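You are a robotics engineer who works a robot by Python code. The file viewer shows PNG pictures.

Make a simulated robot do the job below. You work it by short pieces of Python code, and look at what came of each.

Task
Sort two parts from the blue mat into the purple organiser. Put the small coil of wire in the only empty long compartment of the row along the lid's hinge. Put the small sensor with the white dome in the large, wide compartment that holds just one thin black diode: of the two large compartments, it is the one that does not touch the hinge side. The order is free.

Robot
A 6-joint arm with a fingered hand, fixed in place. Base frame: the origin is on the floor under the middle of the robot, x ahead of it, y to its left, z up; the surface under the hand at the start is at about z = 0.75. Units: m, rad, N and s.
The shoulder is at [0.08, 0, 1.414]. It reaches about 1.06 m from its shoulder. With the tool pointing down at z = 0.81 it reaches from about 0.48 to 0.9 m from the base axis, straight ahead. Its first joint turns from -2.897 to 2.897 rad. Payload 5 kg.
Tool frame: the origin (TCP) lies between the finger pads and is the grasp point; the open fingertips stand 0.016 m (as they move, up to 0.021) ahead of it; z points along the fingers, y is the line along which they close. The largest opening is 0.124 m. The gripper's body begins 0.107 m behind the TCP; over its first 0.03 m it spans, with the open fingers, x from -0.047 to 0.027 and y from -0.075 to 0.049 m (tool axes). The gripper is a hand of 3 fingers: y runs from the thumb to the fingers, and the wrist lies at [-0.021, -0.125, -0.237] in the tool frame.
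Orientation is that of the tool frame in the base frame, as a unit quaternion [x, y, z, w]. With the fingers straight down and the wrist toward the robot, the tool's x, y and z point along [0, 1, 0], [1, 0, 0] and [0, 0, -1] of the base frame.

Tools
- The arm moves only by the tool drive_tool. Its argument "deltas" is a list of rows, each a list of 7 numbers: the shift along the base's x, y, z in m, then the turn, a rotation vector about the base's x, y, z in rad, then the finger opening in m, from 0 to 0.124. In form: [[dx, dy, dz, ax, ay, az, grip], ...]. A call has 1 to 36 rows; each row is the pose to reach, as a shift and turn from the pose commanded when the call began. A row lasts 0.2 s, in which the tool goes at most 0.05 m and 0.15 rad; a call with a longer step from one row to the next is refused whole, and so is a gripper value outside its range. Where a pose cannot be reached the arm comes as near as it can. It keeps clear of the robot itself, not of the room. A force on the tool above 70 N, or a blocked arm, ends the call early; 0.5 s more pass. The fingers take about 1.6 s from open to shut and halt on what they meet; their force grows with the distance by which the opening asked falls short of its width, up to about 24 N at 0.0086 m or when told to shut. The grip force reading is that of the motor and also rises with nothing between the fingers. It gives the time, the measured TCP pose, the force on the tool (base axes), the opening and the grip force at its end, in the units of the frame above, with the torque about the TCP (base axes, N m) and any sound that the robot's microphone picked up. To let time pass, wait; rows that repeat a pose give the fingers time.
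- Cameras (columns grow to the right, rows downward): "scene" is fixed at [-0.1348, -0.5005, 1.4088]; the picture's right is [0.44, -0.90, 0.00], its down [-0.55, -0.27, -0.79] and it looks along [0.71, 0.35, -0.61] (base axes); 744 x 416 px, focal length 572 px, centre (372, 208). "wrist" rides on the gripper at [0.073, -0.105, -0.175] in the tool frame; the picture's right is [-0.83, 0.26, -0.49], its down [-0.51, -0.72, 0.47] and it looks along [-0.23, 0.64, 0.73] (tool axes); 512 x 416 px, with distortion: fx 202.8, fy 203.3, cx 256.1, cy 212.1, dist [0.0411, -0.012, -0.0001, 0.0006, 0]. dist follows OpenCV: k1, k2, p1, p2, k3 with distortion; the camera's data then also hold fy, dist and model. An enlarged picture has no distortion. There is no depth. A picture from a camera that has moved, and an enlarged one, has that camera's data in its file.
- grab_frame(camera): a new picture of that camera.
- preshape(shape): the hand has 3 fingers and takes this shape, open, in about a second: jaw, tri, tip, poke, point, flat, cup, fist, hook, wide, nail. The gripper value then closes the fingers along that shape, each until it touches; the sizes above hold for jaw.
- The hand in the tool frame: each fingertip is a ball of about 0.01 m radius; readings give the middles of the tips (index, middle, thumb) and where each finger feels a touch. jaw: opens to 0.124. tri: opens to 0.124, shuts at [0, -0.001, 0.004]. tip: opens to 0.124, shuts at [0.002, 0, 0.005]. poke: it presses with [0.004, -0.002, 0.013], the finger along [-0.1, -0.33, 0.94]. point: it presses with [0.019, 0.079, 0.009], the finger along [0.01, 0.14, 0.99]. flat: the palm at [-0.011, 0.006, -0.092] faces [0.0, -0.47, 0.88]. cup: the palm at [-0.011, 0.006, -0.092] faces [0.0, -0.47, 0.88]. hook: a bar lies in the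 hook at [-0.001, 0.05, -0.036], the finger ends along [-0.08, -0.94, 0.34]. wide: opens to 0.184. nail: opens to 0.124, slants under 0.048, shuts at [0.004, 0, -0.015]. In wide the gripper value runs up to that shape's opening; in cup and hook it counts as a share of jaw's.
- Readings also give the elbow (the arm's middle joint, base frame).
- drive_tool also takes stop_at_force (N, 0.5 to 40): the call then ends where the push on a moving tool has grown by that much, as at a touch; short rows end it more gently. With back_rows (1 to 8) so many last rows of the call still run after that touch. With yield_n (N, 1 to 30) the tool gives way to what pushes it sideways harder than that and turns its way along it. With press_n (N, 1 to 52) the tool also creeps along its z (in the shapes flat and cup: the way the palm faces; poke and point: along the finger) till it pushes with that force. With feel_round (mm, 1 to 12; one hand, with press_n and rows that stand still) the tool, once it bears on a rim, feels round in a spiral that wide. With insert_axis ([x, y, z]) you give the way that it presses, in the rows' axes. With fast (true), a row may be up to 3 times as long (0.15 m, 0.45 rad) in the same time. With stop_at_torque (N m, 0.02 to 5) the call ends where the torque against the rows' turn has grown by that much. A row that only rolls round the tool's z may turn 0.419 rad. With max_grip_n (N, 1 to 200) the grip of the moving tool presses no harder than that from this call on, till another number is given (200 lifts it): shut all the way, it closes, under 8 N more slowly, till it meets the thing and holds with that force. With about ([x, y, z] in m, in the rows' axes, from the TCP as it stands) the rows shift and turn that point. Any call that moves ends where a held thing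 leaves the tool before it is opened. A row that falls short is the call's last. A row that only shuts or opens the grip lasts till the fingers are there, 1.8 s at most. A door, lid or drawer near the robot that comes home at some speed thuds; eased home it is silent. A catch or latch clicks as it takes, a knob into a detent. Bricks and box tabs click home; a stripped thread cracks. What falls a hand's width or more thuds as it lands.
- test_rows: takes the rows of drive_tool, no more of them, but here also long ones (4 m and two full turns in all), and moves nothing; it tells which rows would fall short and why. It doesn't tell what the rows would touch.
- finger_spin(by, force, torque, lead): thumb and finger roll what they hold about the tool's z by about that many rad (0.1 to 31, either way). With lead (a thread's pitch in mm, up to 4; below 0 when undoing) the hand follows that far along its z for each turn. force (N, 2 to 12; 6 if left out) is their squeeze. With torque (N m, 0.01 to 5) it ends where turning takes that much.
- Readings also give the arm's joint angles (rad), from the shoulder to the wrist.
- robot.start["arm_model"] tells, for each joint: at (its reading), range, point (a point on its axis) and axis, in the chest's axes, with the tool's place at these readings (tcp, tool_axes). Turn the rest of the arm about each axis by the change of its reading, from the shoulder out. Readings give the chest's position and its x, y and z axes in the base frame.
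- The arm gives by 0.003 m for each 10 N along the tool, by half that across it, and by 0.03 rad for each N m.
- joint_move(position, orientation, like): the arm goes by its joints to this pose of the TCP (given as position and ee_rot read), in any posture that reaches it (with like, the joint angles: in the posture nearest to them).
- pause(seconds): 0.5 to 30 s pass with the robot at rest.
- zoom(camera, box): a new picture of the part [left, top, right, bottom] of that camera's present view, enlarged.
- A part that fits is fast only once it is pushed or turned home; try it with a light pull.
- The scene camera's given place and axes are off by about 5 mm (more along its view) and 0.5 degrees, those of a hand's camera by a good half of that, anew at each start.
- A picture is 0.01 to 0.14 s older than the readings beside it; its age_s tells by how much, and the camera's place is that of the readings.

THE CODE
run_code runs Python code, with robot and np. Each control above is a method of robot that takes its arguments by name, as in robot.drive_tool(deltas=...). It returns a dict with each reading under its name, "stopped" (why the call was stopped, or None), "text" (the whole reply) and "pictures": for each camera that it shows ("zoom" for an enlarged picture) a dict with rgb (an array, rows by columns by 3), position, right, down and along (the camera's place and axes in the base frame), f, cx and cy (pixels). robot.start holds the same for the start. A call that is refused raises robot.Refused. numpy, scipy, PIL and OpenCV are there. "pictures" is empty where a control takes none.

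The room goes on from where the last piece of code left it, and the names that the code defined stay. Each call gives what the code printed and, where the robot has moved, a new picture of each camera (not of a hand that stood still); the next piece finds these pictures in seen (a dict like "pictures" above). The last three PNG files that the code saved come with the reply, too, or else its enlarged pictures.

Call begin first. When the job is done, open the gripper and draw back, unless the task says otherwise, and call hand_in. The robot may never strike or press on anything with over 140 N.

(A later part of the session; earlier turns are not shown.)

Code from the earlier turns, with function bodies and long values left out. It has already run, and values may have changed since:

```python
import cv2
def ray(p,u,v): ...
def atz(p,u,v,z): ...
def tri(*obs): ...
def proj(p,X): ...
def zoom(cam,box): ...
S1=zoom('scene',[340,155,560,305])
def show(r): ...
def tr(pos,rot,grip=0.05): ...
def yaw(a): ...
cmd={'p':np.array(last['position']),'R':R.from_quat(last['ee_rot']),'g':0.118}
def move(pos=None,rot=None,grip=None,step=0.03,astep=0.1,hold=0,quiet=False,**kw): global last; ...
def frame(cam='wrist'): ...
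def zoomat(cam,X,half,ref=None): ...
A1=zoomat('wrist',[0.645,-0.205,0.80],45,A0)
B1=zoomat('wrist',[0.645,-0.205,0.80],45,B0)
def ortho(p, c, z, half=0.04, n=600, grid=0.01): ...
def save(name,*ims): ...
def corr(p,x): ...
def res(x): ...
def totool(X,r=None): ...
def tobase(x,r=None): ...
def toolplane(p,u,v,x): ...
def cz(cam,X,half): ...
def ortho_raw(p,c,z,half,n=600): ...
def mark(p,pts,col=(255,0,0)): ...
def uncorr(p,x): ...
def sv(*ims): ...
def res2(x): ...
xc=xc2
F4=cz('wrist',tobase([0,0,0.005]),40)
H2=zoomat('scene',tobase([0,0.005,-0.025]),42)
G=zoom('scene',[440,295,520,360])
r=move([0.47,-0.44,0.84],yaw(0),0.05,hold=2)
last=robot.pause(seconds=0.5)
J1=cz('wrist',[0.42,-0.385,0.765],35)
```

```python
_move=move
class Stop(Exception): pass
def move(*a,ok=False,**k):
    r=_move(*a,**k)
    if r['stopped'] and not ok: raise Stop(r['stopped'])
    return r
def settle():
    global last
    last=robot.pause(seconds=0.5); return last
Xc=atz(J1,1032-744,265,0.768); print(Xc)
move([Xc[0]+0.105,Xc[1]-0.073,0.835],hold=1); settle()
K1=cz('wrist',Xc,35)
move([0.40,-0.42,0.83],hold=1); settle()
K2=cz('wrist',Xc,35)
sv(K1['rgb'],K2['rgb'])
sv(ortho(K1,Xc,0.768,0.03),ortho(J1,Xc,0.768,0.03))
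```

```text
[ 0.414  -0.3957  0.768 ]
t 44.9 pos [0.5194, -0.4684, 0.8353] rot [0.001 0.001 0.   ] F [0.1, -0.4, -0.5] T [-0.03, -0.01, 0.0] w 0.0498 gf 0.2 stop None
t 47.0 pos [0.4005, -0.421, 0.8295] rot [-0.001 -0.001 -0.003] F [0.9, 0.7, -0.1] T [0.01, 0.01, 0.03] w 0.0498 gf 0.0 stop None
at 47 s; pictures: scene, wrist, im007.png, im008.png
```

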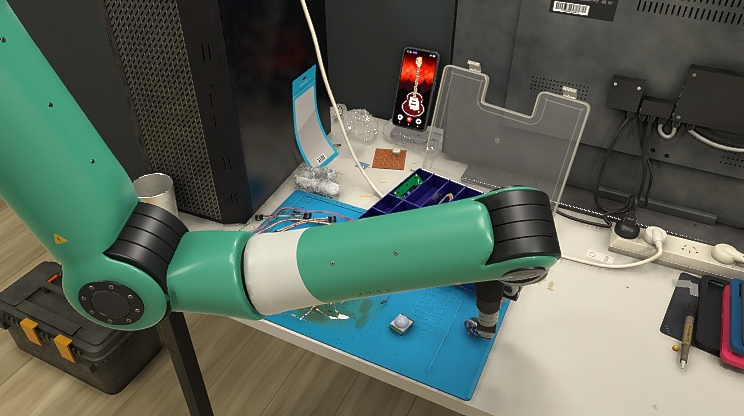

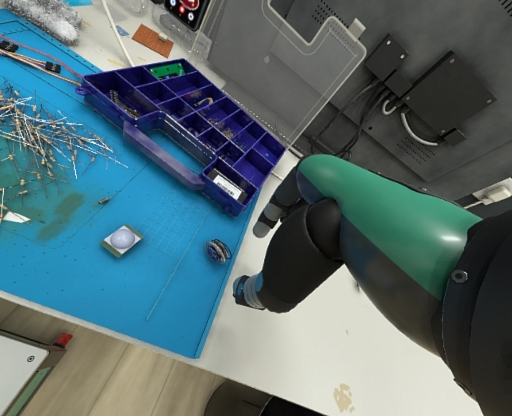

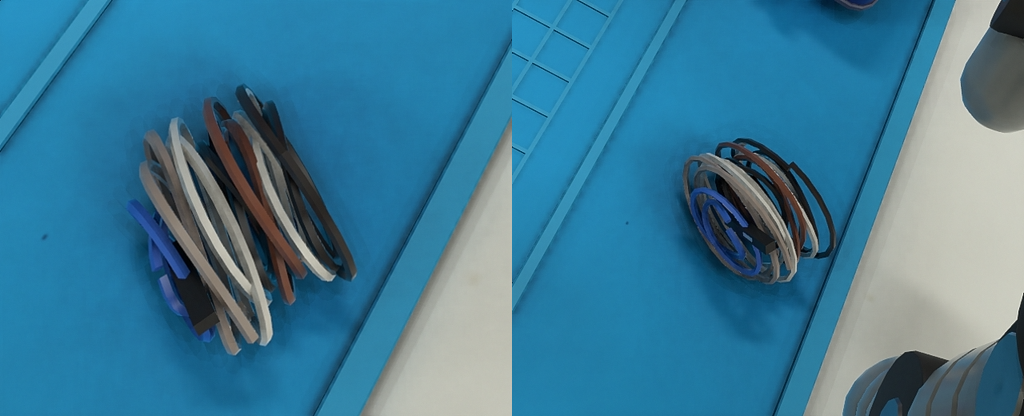

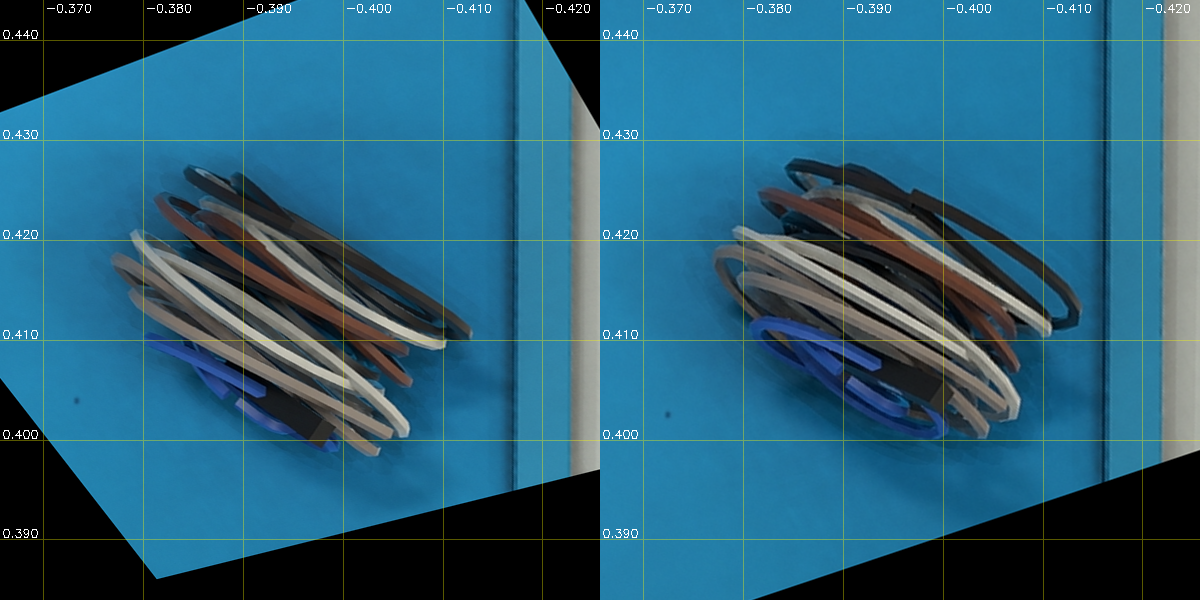

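```python
Xc=np.array([0.4135,-0.3943,0.768])
def planeview(p,c,u,v,half=0.03,n=600,grid=0.005):
    # image right = u, image up = v
    s=np.linspace(-half,half,n); B,A=np.meshgrid(-s,s,indexing='ij')
    d=np.array(c)+A[...,None]*np.array(u)+B[...,None]*np.array(v)-p['position']
    a=d@p['along']; x=d@p['right']/a; y=d@p['down']/a
    im=cv2.remap(np.ascontiguousarray(p['rgb']),(p['cx']+p['f']*x).astype(np.float32),(p['cy']+p['f']*y).astype(np.float32),cv2.INTER_CUBIC)
    ov=im.copy()
    for g in np.arange(-20,21)*grid:
        i=int(round((g+half)/(2*half)*(n-1))); col=(255,0,0) if g==0 else (255,255,0)
        cv2.line(ov,(0,i),(n,i),col,1); cv2.line(ov,(i,0),(i,n),col,1)
    return cv2.addWeighted(im,0.7,ov,0.3,0)
for a in (57,-123,-33): print(a,tr([0.4135,-0.3943,0.772],yaw(a)),tr([0.4135,-0.3943,0.83],yaw(a)))
move([0.36,-0.36,0.82],yaw(-10),hold=1); settle()
K3=cz('wrist',Xc,35)
u=np.array([-np.cos(np.radians(57)),-np.sin(np.radians(57)),0]); nrm=np.array([np.cos(np.radians(-33)),np.sin(np.radians(-33)),0])
sv(K3['rgb'],planeview(K3,Xc,u,[0,0,1]),planeview(K3,Xc-0.005*nrm,u,[0,0,1]))
```

```text
57 every row is in reach
fingertips at the last pose, as now bent (base frame): [[0.432, -0.364, 0.767], [0.421, -0.405, 0.829], [0.394, -0.424, 0.768]] every row is in reach
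fingertips at the last pose, as now bent (base frame): [[0.432, -0.364, 0.825], [0.421, -0.405, 0.887], [0.394, -0.424, 0.826]]
-123 every row is in reach
fingertips at the last pose, as now bent (base frame): [[0.394, -0.423, 0.767], [0.405, -0.382, 0.829], [0.433, -0.363, 0.768]] every row is in reach
fingertips at the last pose, as now bent (base frame): [[0.394, -0.423, 0.825], [0.405, -0.382, 0.887], [0.433, -0.363, 0.826]]
-33 every row is in reach
fingertips at the last pose, as now bent (base frame): [[0.442, -0.412, 0.767], [0.402, -0.401, 0.829], [0.383, -0.374, 0.768]] every row is in reach
fingertips at the last pose, as now bent (base frame): [[0.442, -0.412, 0.825], [0.402, -0.401, 0.887], [0.383, -0.374, 0.826]]
t 48.5 pos [0.359, -0.3612, 0.8209] rot [-0.004 -0.001 -0.174] F [-0.2, 0.0, -0.2] T [-0.01, 0.02, -0.02] w 0.0498 gf 0.0 stop None
at 49 s; pictures: scene, wrist, im009.png
```

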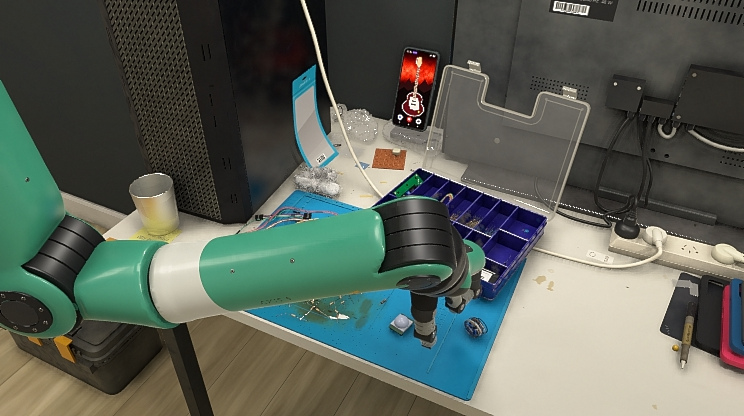

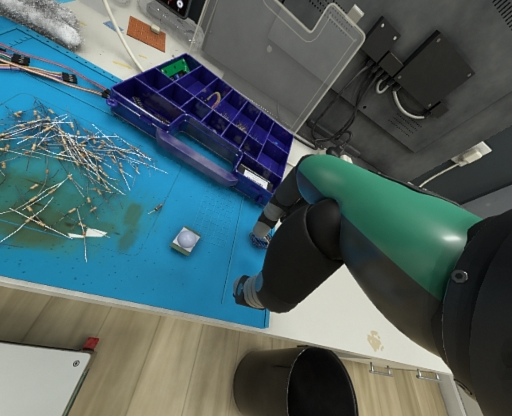

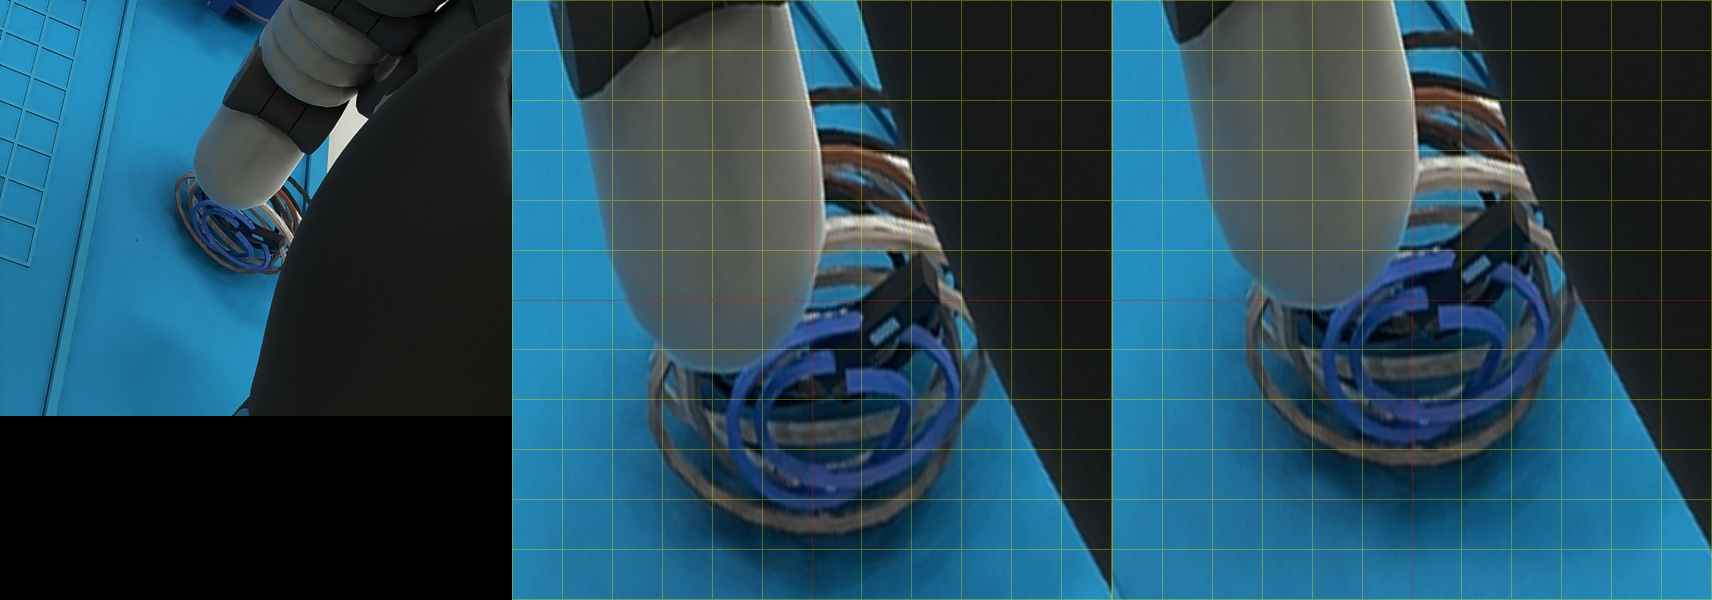

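```python
move([0.345,-0.41,0.81],yaw(-20),hold=1); settle()
K3=cz('wrist',Xc,35)
sv(K3['rgb'],planeview(K3,Xc,u,[0,0,1]),planeview(K3,Xc-0.005*nrm,u,[0,0,1]))
```

```text
t 49.8 pos [0.346, -0.4091, 0.8093] rot [ 0.001  0.001 -0.348] F [-0.6, -0.7, 0.8] T [-0.01, 0.03, -0.02] w 0.0498 gf 0.0 stop None
at 50 s; pictures: scene, wrist, im010.png
```

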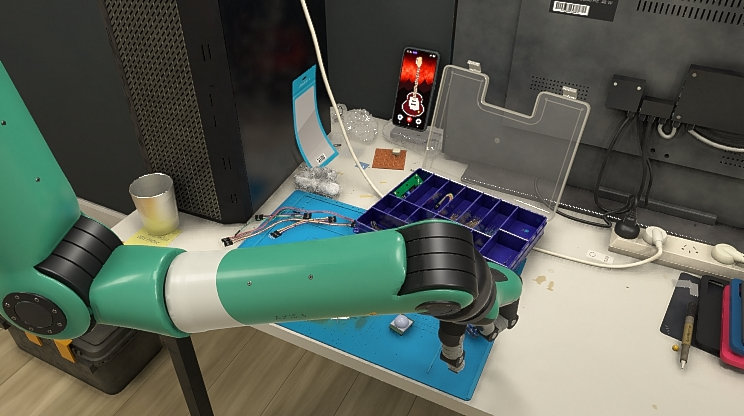

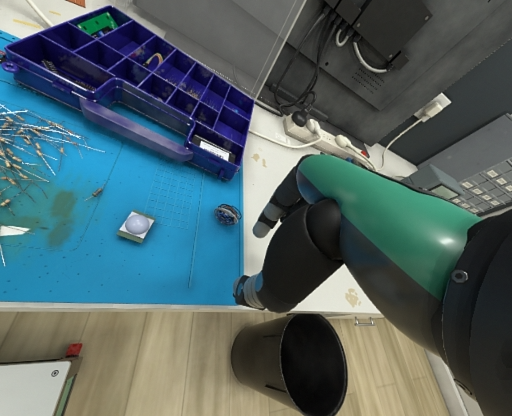

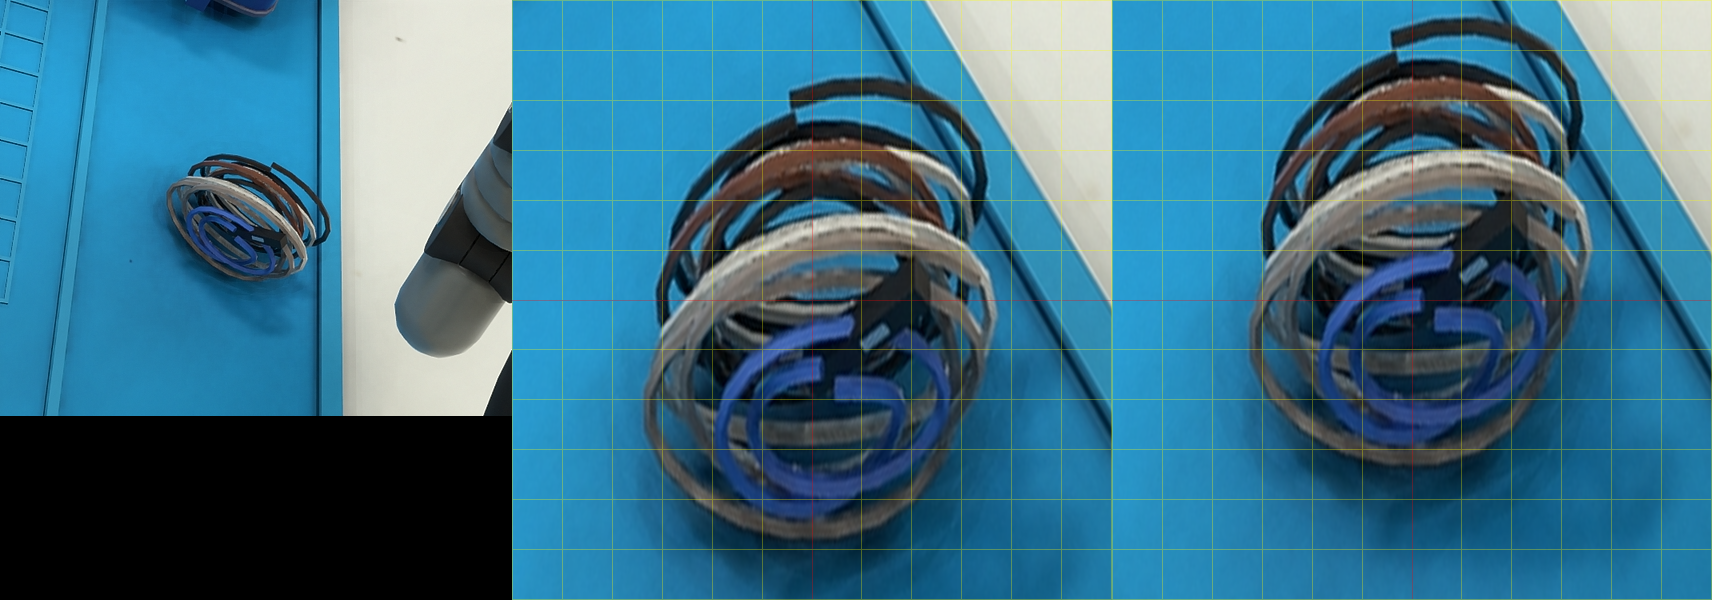

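```python
move([0.39,-0.40,0.84],yaw(-60),astep=0.12)
move([0.4135,-0.3945,0.82],yaw(-123),astep=0.12,hold=1)
move([0.4135,-0.3945,0.79],step=0.01,hold=1)
move([0.4135,-0.3945,0.772],step=0.004,hold=2,stop_at_force=3,ok=True)
print(settle()['text'])
L1=cz('wrist',Xc,38)
G=zoomat('scene',Xc,30)
sv(mark(L1,[tobase(t) for t in last['fingertips']]+[Xc]),G['rgb'])
```

```text
t 51.9 pos [0.3905, -0.4005, 0.8392] rot [ 0.     0.    -1.055] F [0.1, 0.3, 0.0] T [-0.01, 0.0, -0.01] w 0.0498 gf 0.1 stop None
t 54.5 pos [0.4141, -0.3943, 0.8191] rot [-0.009 -0.002 -2.147] F [0.3, 1.1, 0.0] T [-0.02, 0.01, 0.0] w 0.0498 gf 0.1 stop None
t 55.5 pos [0.4147, -0.3955, 0.7888] rot [-0.007 -0.003 -2.143] F [0.0, -0.4, 0.5] T [0.02, 0.0, 0.0] w 0.0498 gf 0.1 stop None
t 57.1 pos [0.4139, -0.3946, 0.7708] rot [-0.007 -0.003 -2.143] F [0.7, 0.2, -0.2] T [0.02, 0.01, -0.03] w 0.0498 gf 0.0 stop None
time_s: 57.6
position: [0.4138, -0.3946, 0.7709]
ee_rot: [0.959, -0.282, -0.001, 0.003]
ft_force: [-0.1, 0.0, -0.6]
mean force: [-0.09, -0.07, -0.16]
torque: [0.0, -0.01, -0.02]
grip_width: 0.0498
gripper_force: 0.1
shape: tip
fingertips: [[0.0004, 0.0354, 0.0047], [-0.0137, -0.0049, -0.0563], [-0.0001, -0.0361, 0.0037]]
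joint angles: [0.625, 0.157, 0.0, 1.518, -0.651, -1.623, 1.464]
elbow: [0.1643, -0.0619, 1.0088]
chest position: [-0.0001, 0.0014, 1.4137]
chest axes: [[1.0, 0.0, 0.0], [0.0, 1.0, 0.0], [0.0, 0.0, 1.0]]
at 58 s; pictures: scene, wrist, im011.png
```

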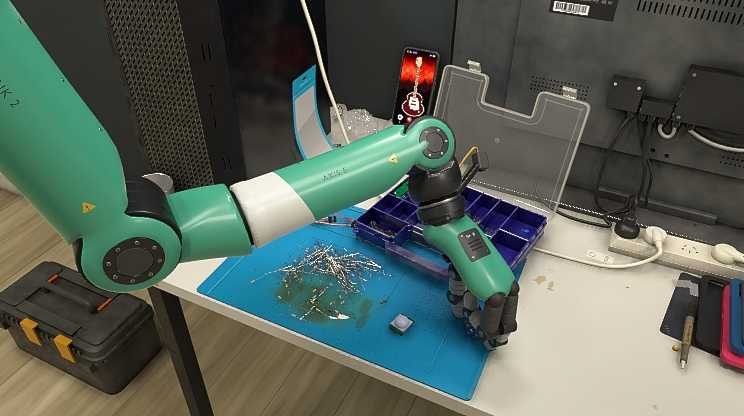

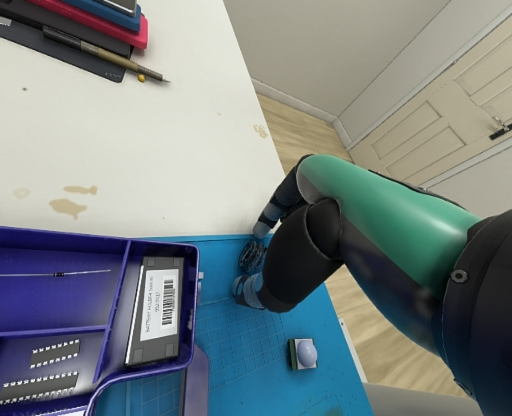

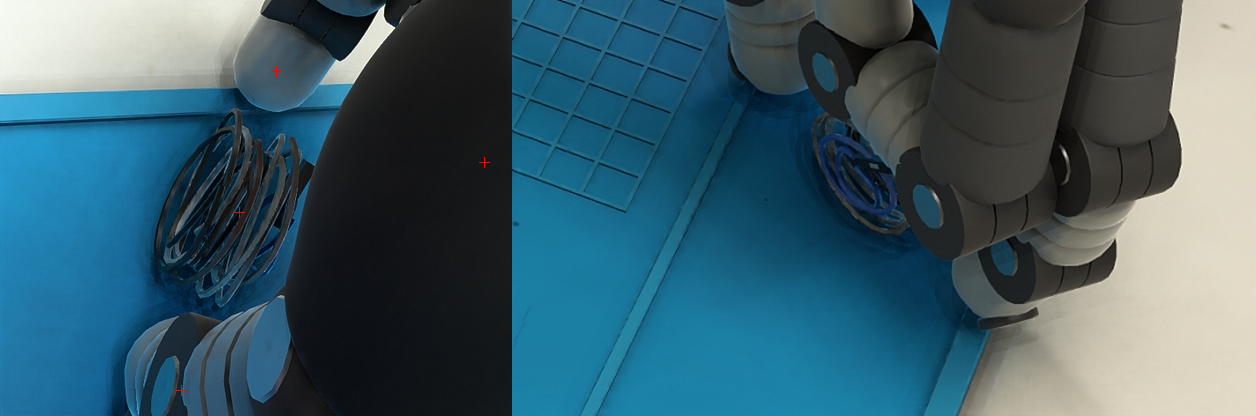

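```python
move([0.4133,-0.3943,0.7728],hold=1)
move(grip=0.0,max_grip_n=3)
move(hold=3)
print(settle()['text'])
L2=cz('wrist',Xc,38)
G=zoomat('scene',Xc,30)
sv(mark(L2,[tobase(t) for t in last['fingertips']]+[Xc]),G['rgb'])
```

```text
t 58.1 pos [0.4144, -0.3955, 0.7732] rot [-0.007 -0.003 -2.143] F [0.0, -0.4, -0.1] T [-0.02, -0.01, -0.03] w 0.0498 gf 0.0 stop None
t 59.7 pos [0.4144, -0.3955, 0.7731] rot [-0.007 -0.003 -2.143] F [-0.4, -0.3, 0.2] T [-0.03, 0.02, -0.04] w 0.0297 gf 2.6 stop None
t 60.6 pos [0.4144, -0.3956, 0.7731] rot [-0.007 -0.003 -2.143] F [0.8, 0.0, 0.2] T [-0.01, -0.01, 0.04] w 0.0295 gf 3.0 stop None
time_s: 61.1
position: [0.4144, -0.3956, 0.7731]
ee_rot: [0.959, -0.282, -0.001, 0.003]
ft_force: [-0.8, 0.0, -0.3]
mean force: [0.25, -0.17, 0.29]
torque: [-0.05, 0.01, -0.01]
grip_width: 0.0295
gripper_force: 3.3
shape: tip
fingertips: [[0.0024, 0.0216, 0.0056], [-0.013, -0.005, -0.0637], [-0.0004, -0.027, 0.0027]]
touch: [[0.0019, 0.0149, 0.0039], -, [0.0002, -0.0183, 0.0052]]
joint angles: [0.625, 0.157, 0.0, 1.52, -0.651, -1.625, 1.463]
elbow: [0.1643, -0.0619, 1.0088]
chest position: [-0.0001, 0.0013, 1.4137]
chest axes: [[1.0, 0.0, 0.0], [0.0, 1.0, 0.0], [0.0, 0.0, 1.0]]
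at 61 s; pictures: scene, wrist, im012.png
```

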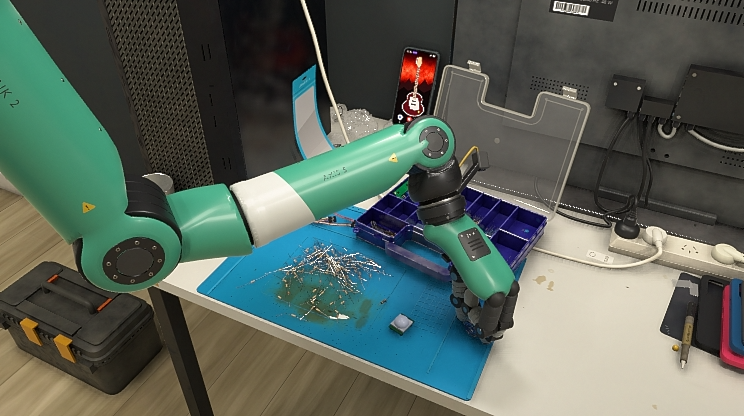

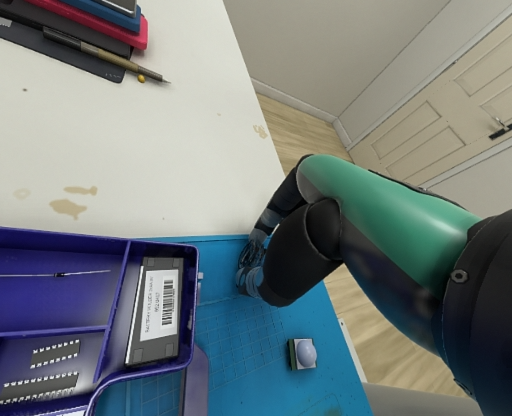

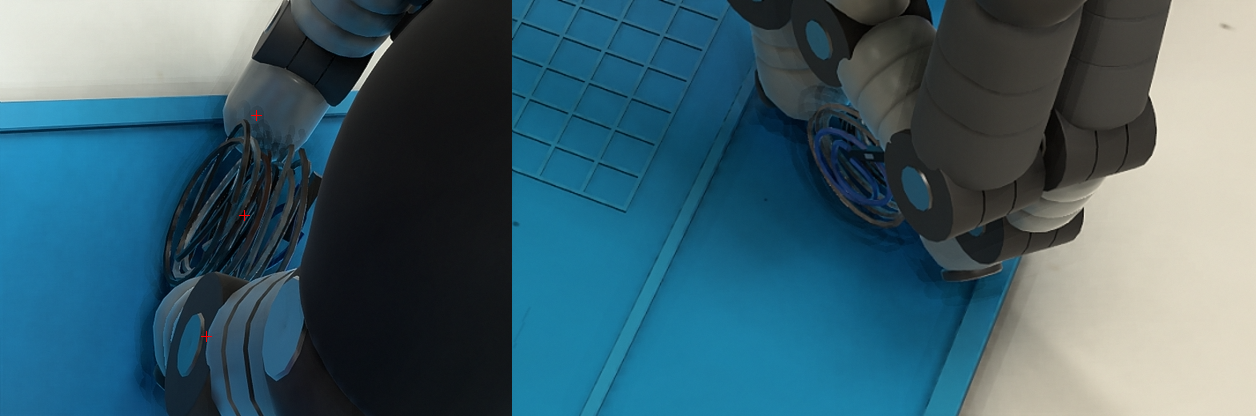

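```python
def tch(r=None):
    r=r or last; print('   ',r['time_s'],r['grip_width'],r['gripper_force'],r['fingertips'][0],r['fingertips'][2],r.get('touch'))
move([0.4133,-0.3943,0.779],step=0.003,hold=1); tch()
box=[215,220,301,290]
ims=[zoom('wrist',box)['rgb']]
for i in range(2):
    last=robot.pause(seconds=3); tch()
ims.append(zoom('wrist',box)['rgb'])
move([0.415,-0.38,0.782],yaw(-70),step=0.01,astep=0.06,hold=1); tch()
ims.append(zoom('wrist',box)['rgb'])
sv(*ims)
G=zoomat('scene',tobase([0,0,0]),30); sv(G['rgb'])
```

```text
t 62.0 pos [0.4134, -0.3949, 0.7793] rot [-0.007 -0.003 -2.143] F [-0.4, 0.3, 0.4] T [0.02, 0.0, 0.04] w 0.0277 gf 3.4 stop None
    62.0 0.0277 3.4 [0.0024, 0.0216, 0.0056] [0.0003, -0.0274, 0.0035] [[0.0011, 0.015, 0.0037], None, [0.0, -0.0178, 0.0051]]
    65.0 0.0277 3.1 [0.0024, 0.0216, 0.0056] [0.0003, -0.0274, 0.0035] [[0.0024, 0.0148, 0.0036], None, [-0.0004, -0.0181, 0.0048]]
    68.0 0.0277 2.8 [0.0024, 0.0216, 0.0056] [0.0003, -0.0274, 0.0035] [[0.0018, 0.0157, 0.0041], None, [0.0003, -0.0189, 0.0053]]
t 71.7 pos [0.4155, -0.3815, 0.7829] rot [-0.005 -0.002 -1.219] F [1.0, -0.9, 0.3] T [-0.03, 0.01, -0.02] w 0.0277 gf 2.5 stop None
    71.7 0.0277 2.5 [0.0024, 0.0216, 0.0056] [0.0003, -0.0274, 0.0035] [[0.0018, 0.0151, 0.0046], None, [0.0003, -0.0182, 0.0052]]
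at 72 s; pictures: scene, wrist, im013.png, im014.png
```

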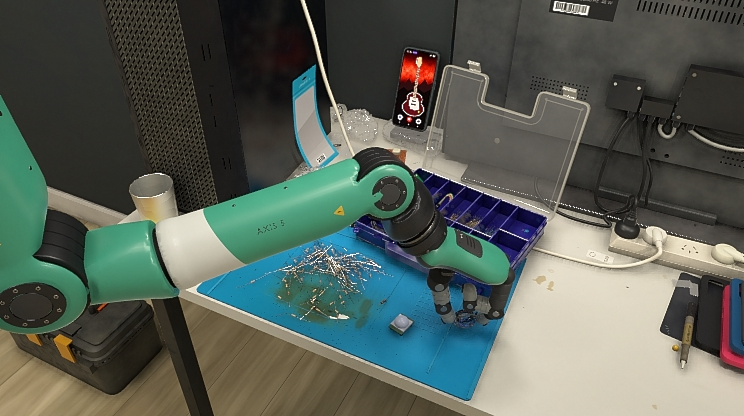

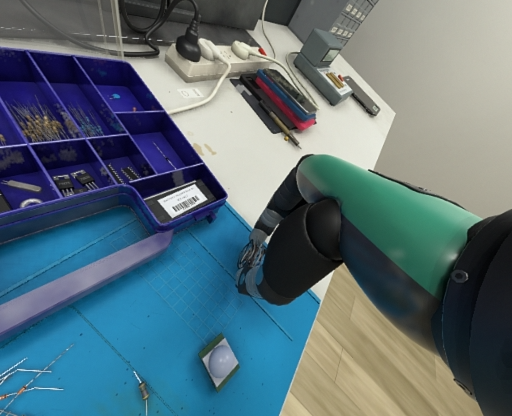

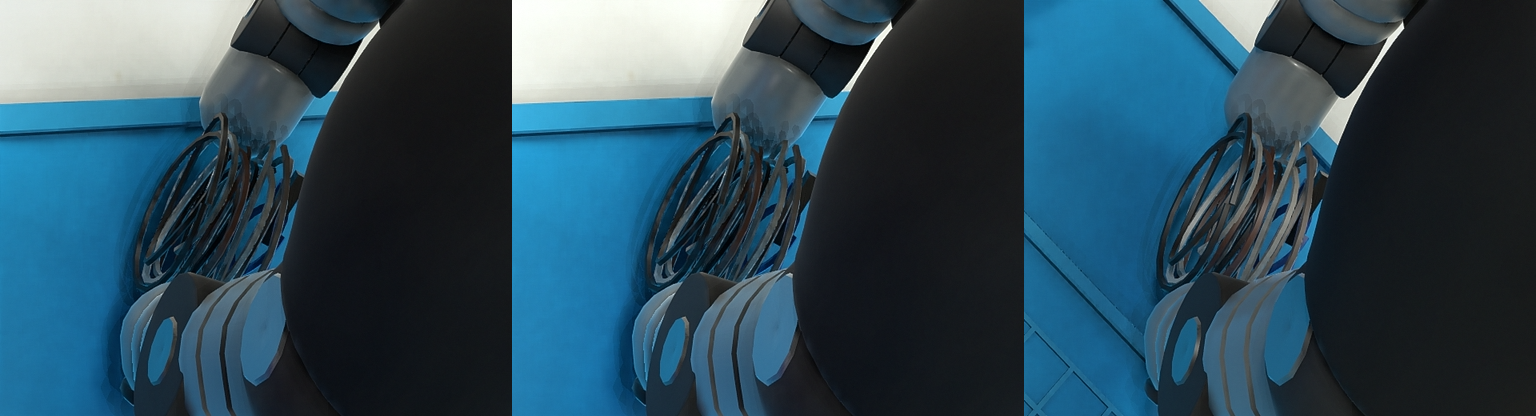

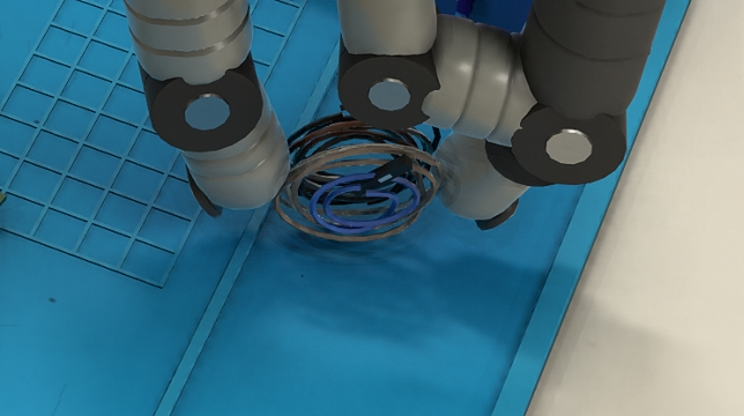

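```python
move([0.40,-0.38,0.785],yaw(-9.5),step=0.01,astep=0.06,hold=1); tch()
a=zoom('wrist',box)['rgb']
move([0.40,-0.38,0.83],step=0.012); tch()
assert last['grip_width']>0.026
move([0.655,-0.222,0.83],step=0.015,hold=2); tch()
settle()
b=zoom('wrist',box)['rgb']
M1=cz('wrist',[0.663,-0.221,0.792],55)
LC=np.array([[0.7186,-0.213,0.791],[0.7102,-0.2473,0.791],[0.609,-0.2293,0.7925],[0.615,-0.1947,0.7925]])
sv(a,b)
sv(cv2.resize(mark(M1,LC),None,fx=2,fy=2))
G=zoomat('scene',[0.663,-0.221,0.81],45); sv(G['rgb'])
```

```text
t 75.6 pos [0.4016, -0.3812, 0.7856] rot [ 0.    -0.006 -0.169] F [-0.5, 0.1, -0.5] T [0.02, -0.02, 0.01] w 0.0277 gf 3.1 stop None
    75.6 0.0277 3.1 [0.0024, 0.0216, 0.0056] [0.0003, -0.0274, 0.0035] [[0.0021, 0.0154, 0.0033], None, [-0.0008, -0.018, 0.0052]]
t 76.9 pos [0.4008, -0.379, 0.8304] rot [ 0.    -0.006 -0.169] F [-0.6, 0.6, 0.4] T [0.01, -0.01, 0.0] w 0.0277 gf 2.9 stop None
    76.9 0.0277 2.9 [0.0024, 0.0216, 0.0056] [0.0003, -0.0274, 0.0035] [[0.0021, 0.0151, 0.0046], None, [0.0, -0.0182, 0.0049]]
t 81.4 pos [0.6553, -0.2217, 0.8298] rot [ 0.    -0.003 -0.169] F [0.0, -0.5, 0.0] T [0.01, 0.01, 0.03] w 0.0277 gf 3.0 stop None
    81.4 0.0277 3.0 [0.0024, 0.0216, 0.0056] [0.0003, -0.0274, 0.0035] [[0.002, 0.0154, 0.0039], None, [0.0003, -0.0184, 0.0057]]
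at 82 s; pictures: scene, wrist, im015.png, im016.png, im017.png
```

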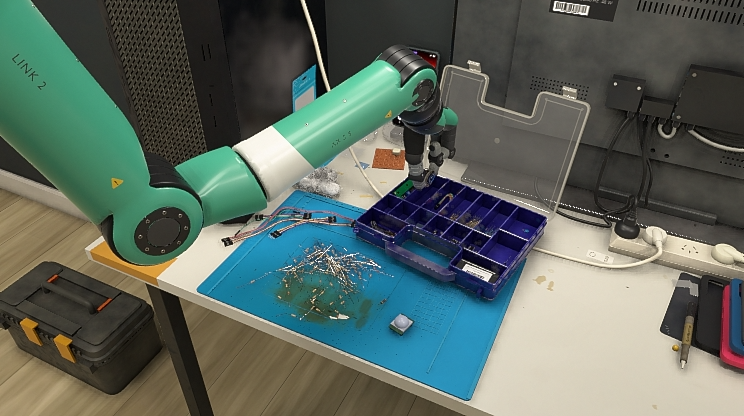

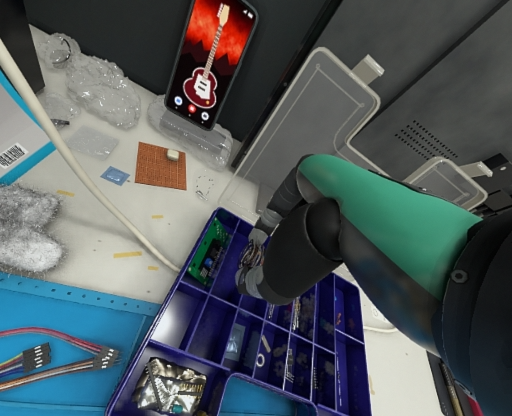

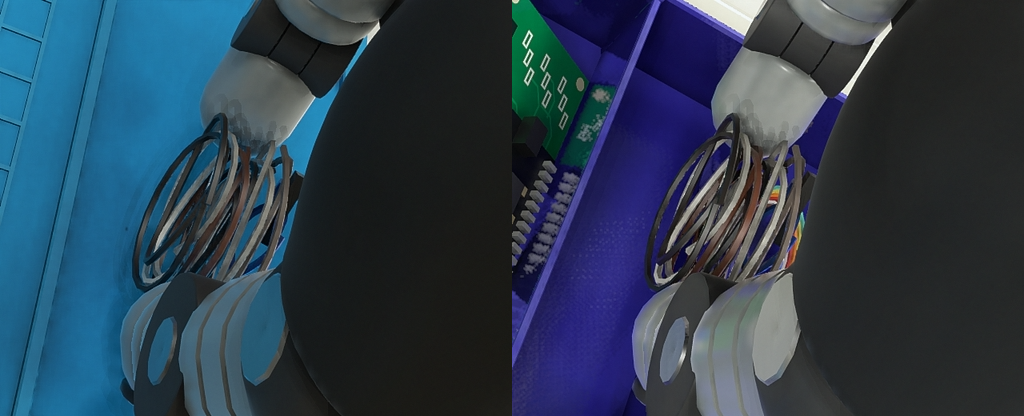

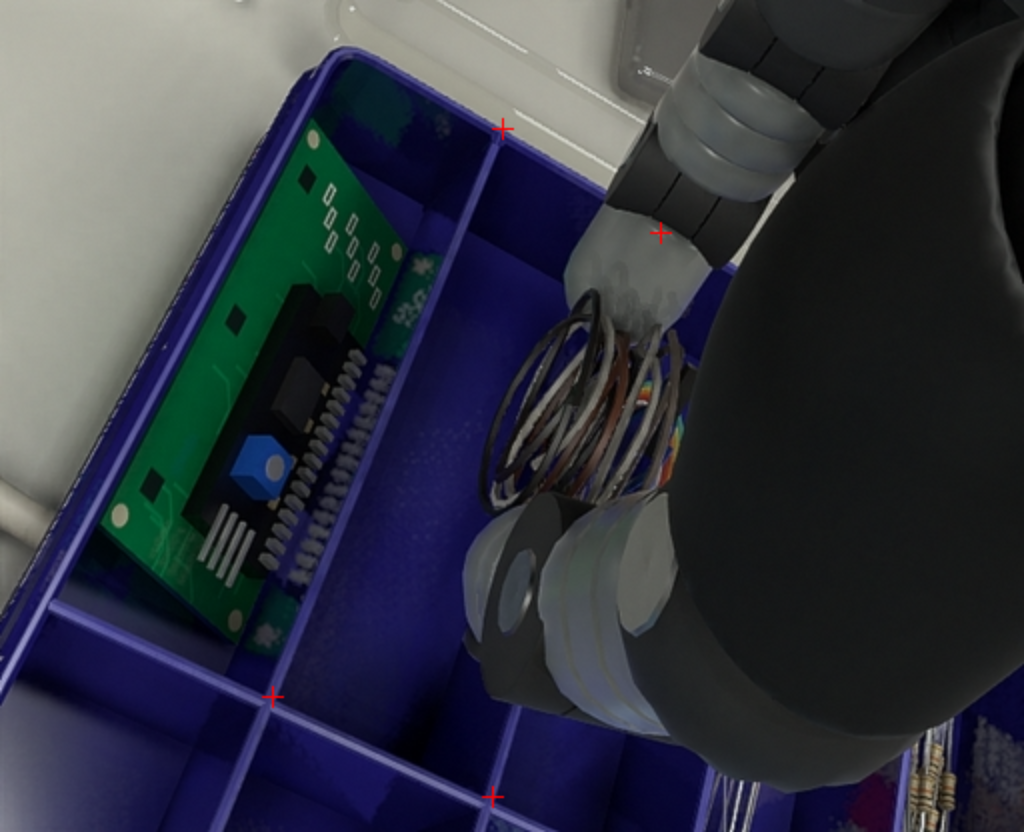

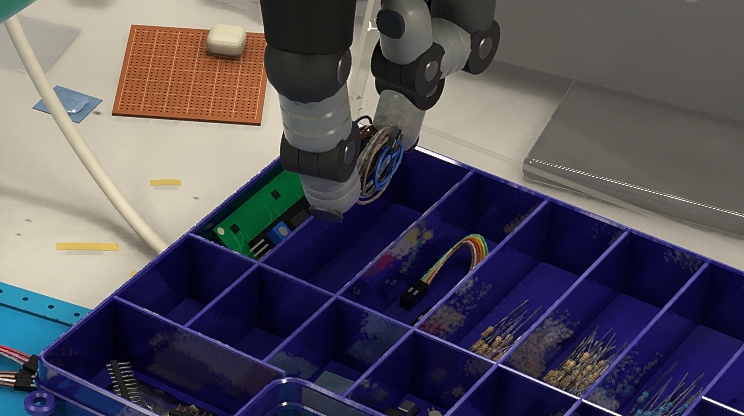

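```python
move([0.6648,-0.2222,0.82],step=0.008,hold=1)
move([0.6648,-0.2222,0.79],step=0.005,hold=1,stop_at_force=2.5,ok=True); tch()
settle(); show(last)
M2=cz('wrist',[0.663,-0.221,0.785],55)
G=zoomat('scene',[0.663,-0.221,0.80],35); sv(mark(M2,LC),G['rgb'])
```

```text
t 82.7 pos [0.6666, -0.2226, 0.8209] rot [ 0.    -0.003 -0.169] F [0.4, 0.2, 1.0] T [-0.01, 0.04, -0.02] w 0.0277 gf 3.0 stop None
t 84.3 pos [0.6656, -0.2223, 0.7894] rot [ 0.001 -0.004 -0.169] F [-0.5, -0.1, -0.4] T [0.0, 0.02, 0.01] w 0.0277 gf 2.9 stop None
    84.3 0.0277 2.9 [0.0024, 0.0216, 0.0056] [0.0003, -0.0274, 0.0035] [[0.0014, 0.0156, 0.0039], None, [0.0002, -0.018, 0.0049]]
t 84.8 pos [0.6657, -0.2224, 0.7895] rot [ 0.001 -0.004 -0.169] F [0.3, 1.1, -0.3] T [0.0, 0.0, -0.03] w 0.0277 gf 3.2 stop None
at 85 s; pictures: scene, wrist, im018.png
```

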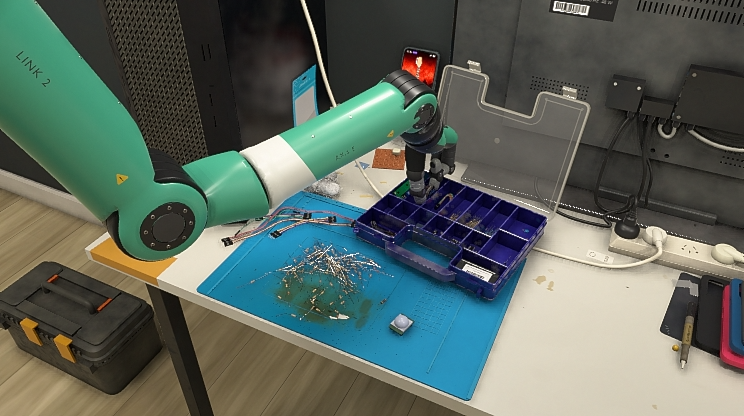

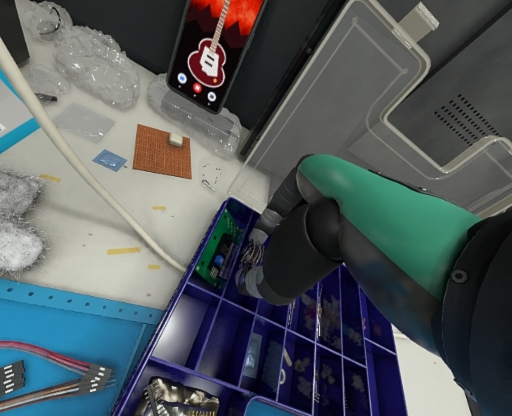

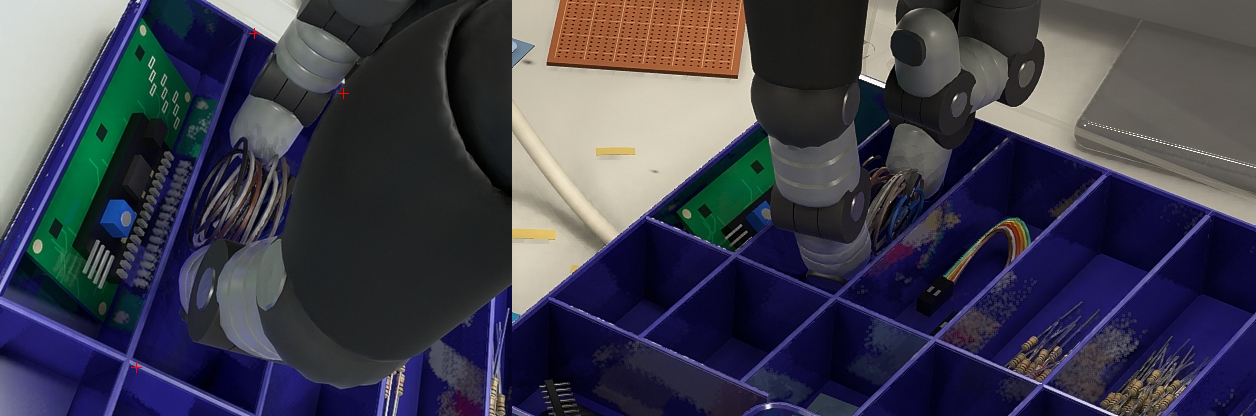

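```python
print(M1['position'],M2['position'])
for a,b,c,d in [((136,352.5),(130,360),(177,274),(140,266)),((250.5,66.5),(249,29),(339,94),(408,131)),((244.5,403),(263,417),(261,334),(240,341))]:
    print(tri((M1,*a),(corr(A1,xc),*c),(corr(B1,xc),*d)),atz(M1,*a,0.792),atz(M2,*b,0.792))
S3=zoom('scene',[340,155,560,305])
sv(cv2.absdiff(S3['rgb'],S1['rgb']),cv2.resize(mark(M2,LC),None,fx=1.5,fy=1.5))
```

```text
[ 0.5631 -0.1324  1.0097] [ 0.5752 -0.1309  0.9689]
(array([ 0.6143, -0.1948,  0.7939]), array([0.0008, 0.0004, 0.0011])) [ 0.614  -0.1952  0.792 ] [ 0.6163 -0.1932  0.792 ]
(array([ 0.7182, -0.2131,  0.7902]), array([0.0002, 0.0005, 0.0006])) [ 0.7167 -0.2125  0.792 ] [ 0.7186 -0.2107  0.792 ]
(array([ 0.6084, -0.2292,  0.7932]), array([0.0009, 0.0002, 0.0007])) [ 0.6078 -0.2294  0.792 ] [ 0.611  -0.2288  0.792 ]
at 85 s; pictures: im019.png
```

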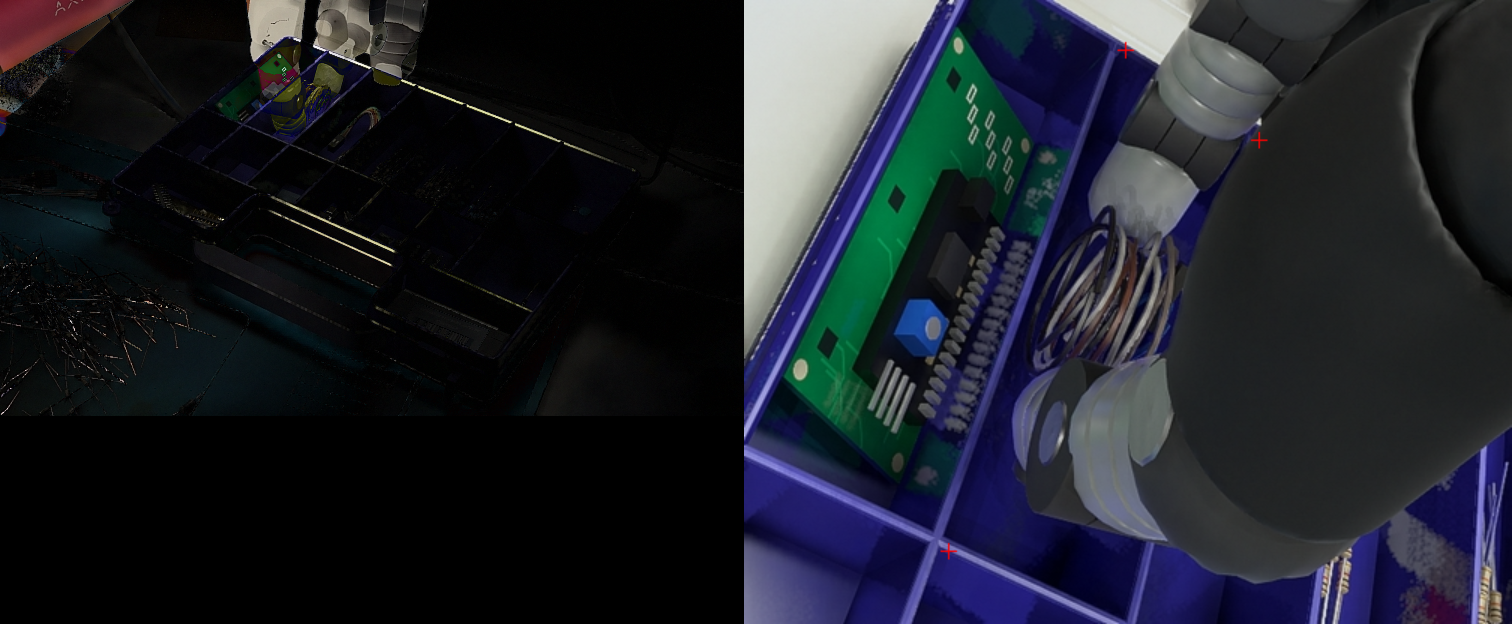

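```python
move([0.665,-0.2213,0.780],step=0.003,hold=1,stop_at_force=2,ok=True); tch()
if not last['stopped']:
    move([0.665,-0.2213,0.7745],step=0.001,hold=2,stop_at_force=1.5,ok=True); tch()
print(settle()['text'])
a=zoom('wrist',box)['rgb']
G=zoomat('scene',[0.663,-0.221,0.80],35); sv(a,G['rgb'])
```

```text
t 86.7 pos [0.6653, -0.2224, 0.7796] rot [ 0.001 -0.004 -0.169] F [0.2, 0.1, 0.9] T [-0.01, 0.03, -0.04] w 0.0277 gf 3.0 stop stopped in row 5: the force on the tool changed by as much as was asked; the commanded pose now lies on the row's line, as far along as the tool got
    86.7 0.0277 3.0 [0.0024, 0.0216, 0.0056] [0.0003, -0.0274, 0.0035] [[0.0019, 0.0155, 0.0041], None, [-0.0001, -0.0186, 0.0042]]
time_s: 87.3
position: [0.6653, -0.2224, 0.7796]
ee_rot: [0.764, 0.645, 0.002, 0.001]
ft_force: [-0.7, -0.3, 1.5]
mean force: [0.2, -0.03, 1.08]
torque: [0.02, -0.01, 0.0]
grip_width: 0.0277
gripper_force: 2.7
shape: tip
fingertips: [[0.0024, 0.0216, 0.0056], [-0.0126, -0.0039, -0.0637], [0.0003, -0.0274, 0.0035]]
touch: [[0.0018, 0.0145, 0.0042], -, [-0.0006, -0.0181, 0.0055]]
joint angles: [0.452, 0.244, 0.0, 1.426, 0.195, -1.047, -0.325]
elbow: [0.2058, -0.061, 1.0193]
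chest position: [-0.0001, 0.0014, 1.4137]
chest axes: [[1.0, 0.0, 0.0], [0.0, 1.0, 0.0], [0.0, 0.0, 1.0]]
at 88 s; pictures: scene, wrist, im020.png
```

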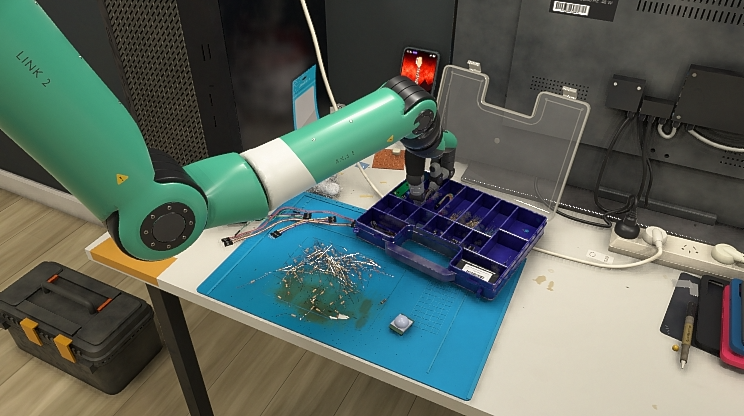

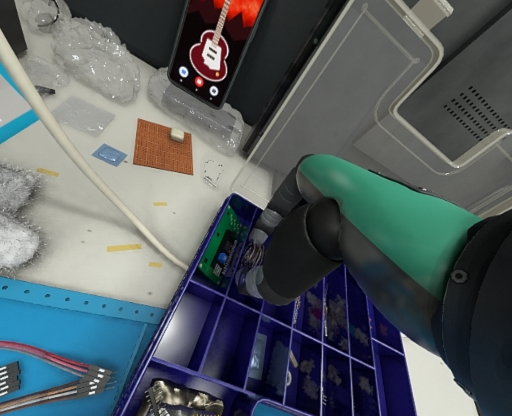

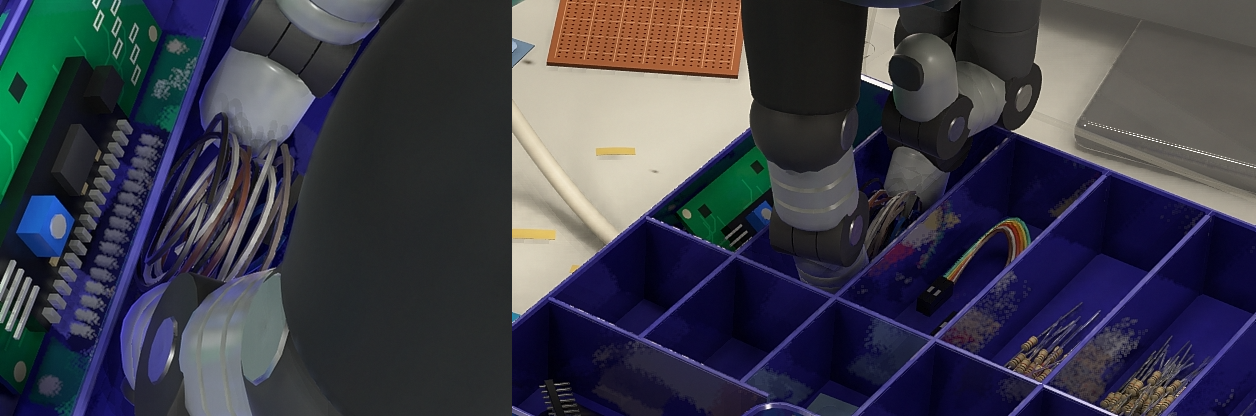

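```python
move(grip=0.040); move(hold=1); tch()
a=zoom('wrist',box)['rgb']
p=cmd['p'].copy()
move(p+[0,0,0.035],step=0.005,stop_at_force=4); tch()
move([0.655,-0.222,0.85],step=0.015)
move([0.62,-0.29,0.87],hold=1); settle()
N1=cz('wrist',[0.663,-0.221,0.78],50)
G=zoomat('scene',[0.663,-0.221,0.80],35); sv(a,N1['rgb']); sv(G['rgb'])
```

```text
t 88.8 pos [0.6652, -0.2224, 0.7791] rot [ 0.001 -0.004 -0.169] F [-0.6, -0.6, -0.3] T [0.01, 0.0, 0.01] w 0.0383 gf 0.1 stop None
t 89.3 pos [0.6653, -0.2224, 0.7792] rot [ 0.001 -0.004 -0.169] F [-0.1, 0.4, 0.7] T [0.03, 0.0, -0.01] w 0.0384 gf 0.0 stop None
    89.3 0.0384 0.0 [0.0007, 0.028, 0.0046] [-0.0006, -0.0309, 0.0039] None
t 91.3 pos [0.666, -0.2224, 0.8154] rot [ 0.    -0.006 -0.169] F [0.2, 0.2, 0.3] T [0.01, 0.03, 0.01] w 0.0384 gf 0.1 stop None
    91.3 0.0384 0.1 [0.0007, 0.028, 0.0046] [-0.0006, -0.0309, 0.0039] None
t 92.3 pos [0.6552, -0.2214, 0.8514] rot [ 0.    -0.006 -0.169] F [-0.3, -0.2, 0.5] T [-0.05, 0.02, 0.02] w 0.0382 gf 0.0 stop None
t 93.4 pos [0.6198, -0.2901, 0.8697] rot [ 0.001 -0.004 -0.169] F [0.0, 0.5, 0.2] T [0.02, -0.01, 0.04] w 0.0382 gf 0.1 stop None
at 94 s; pictures: scene, wrist, im021.png, im022.png
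```

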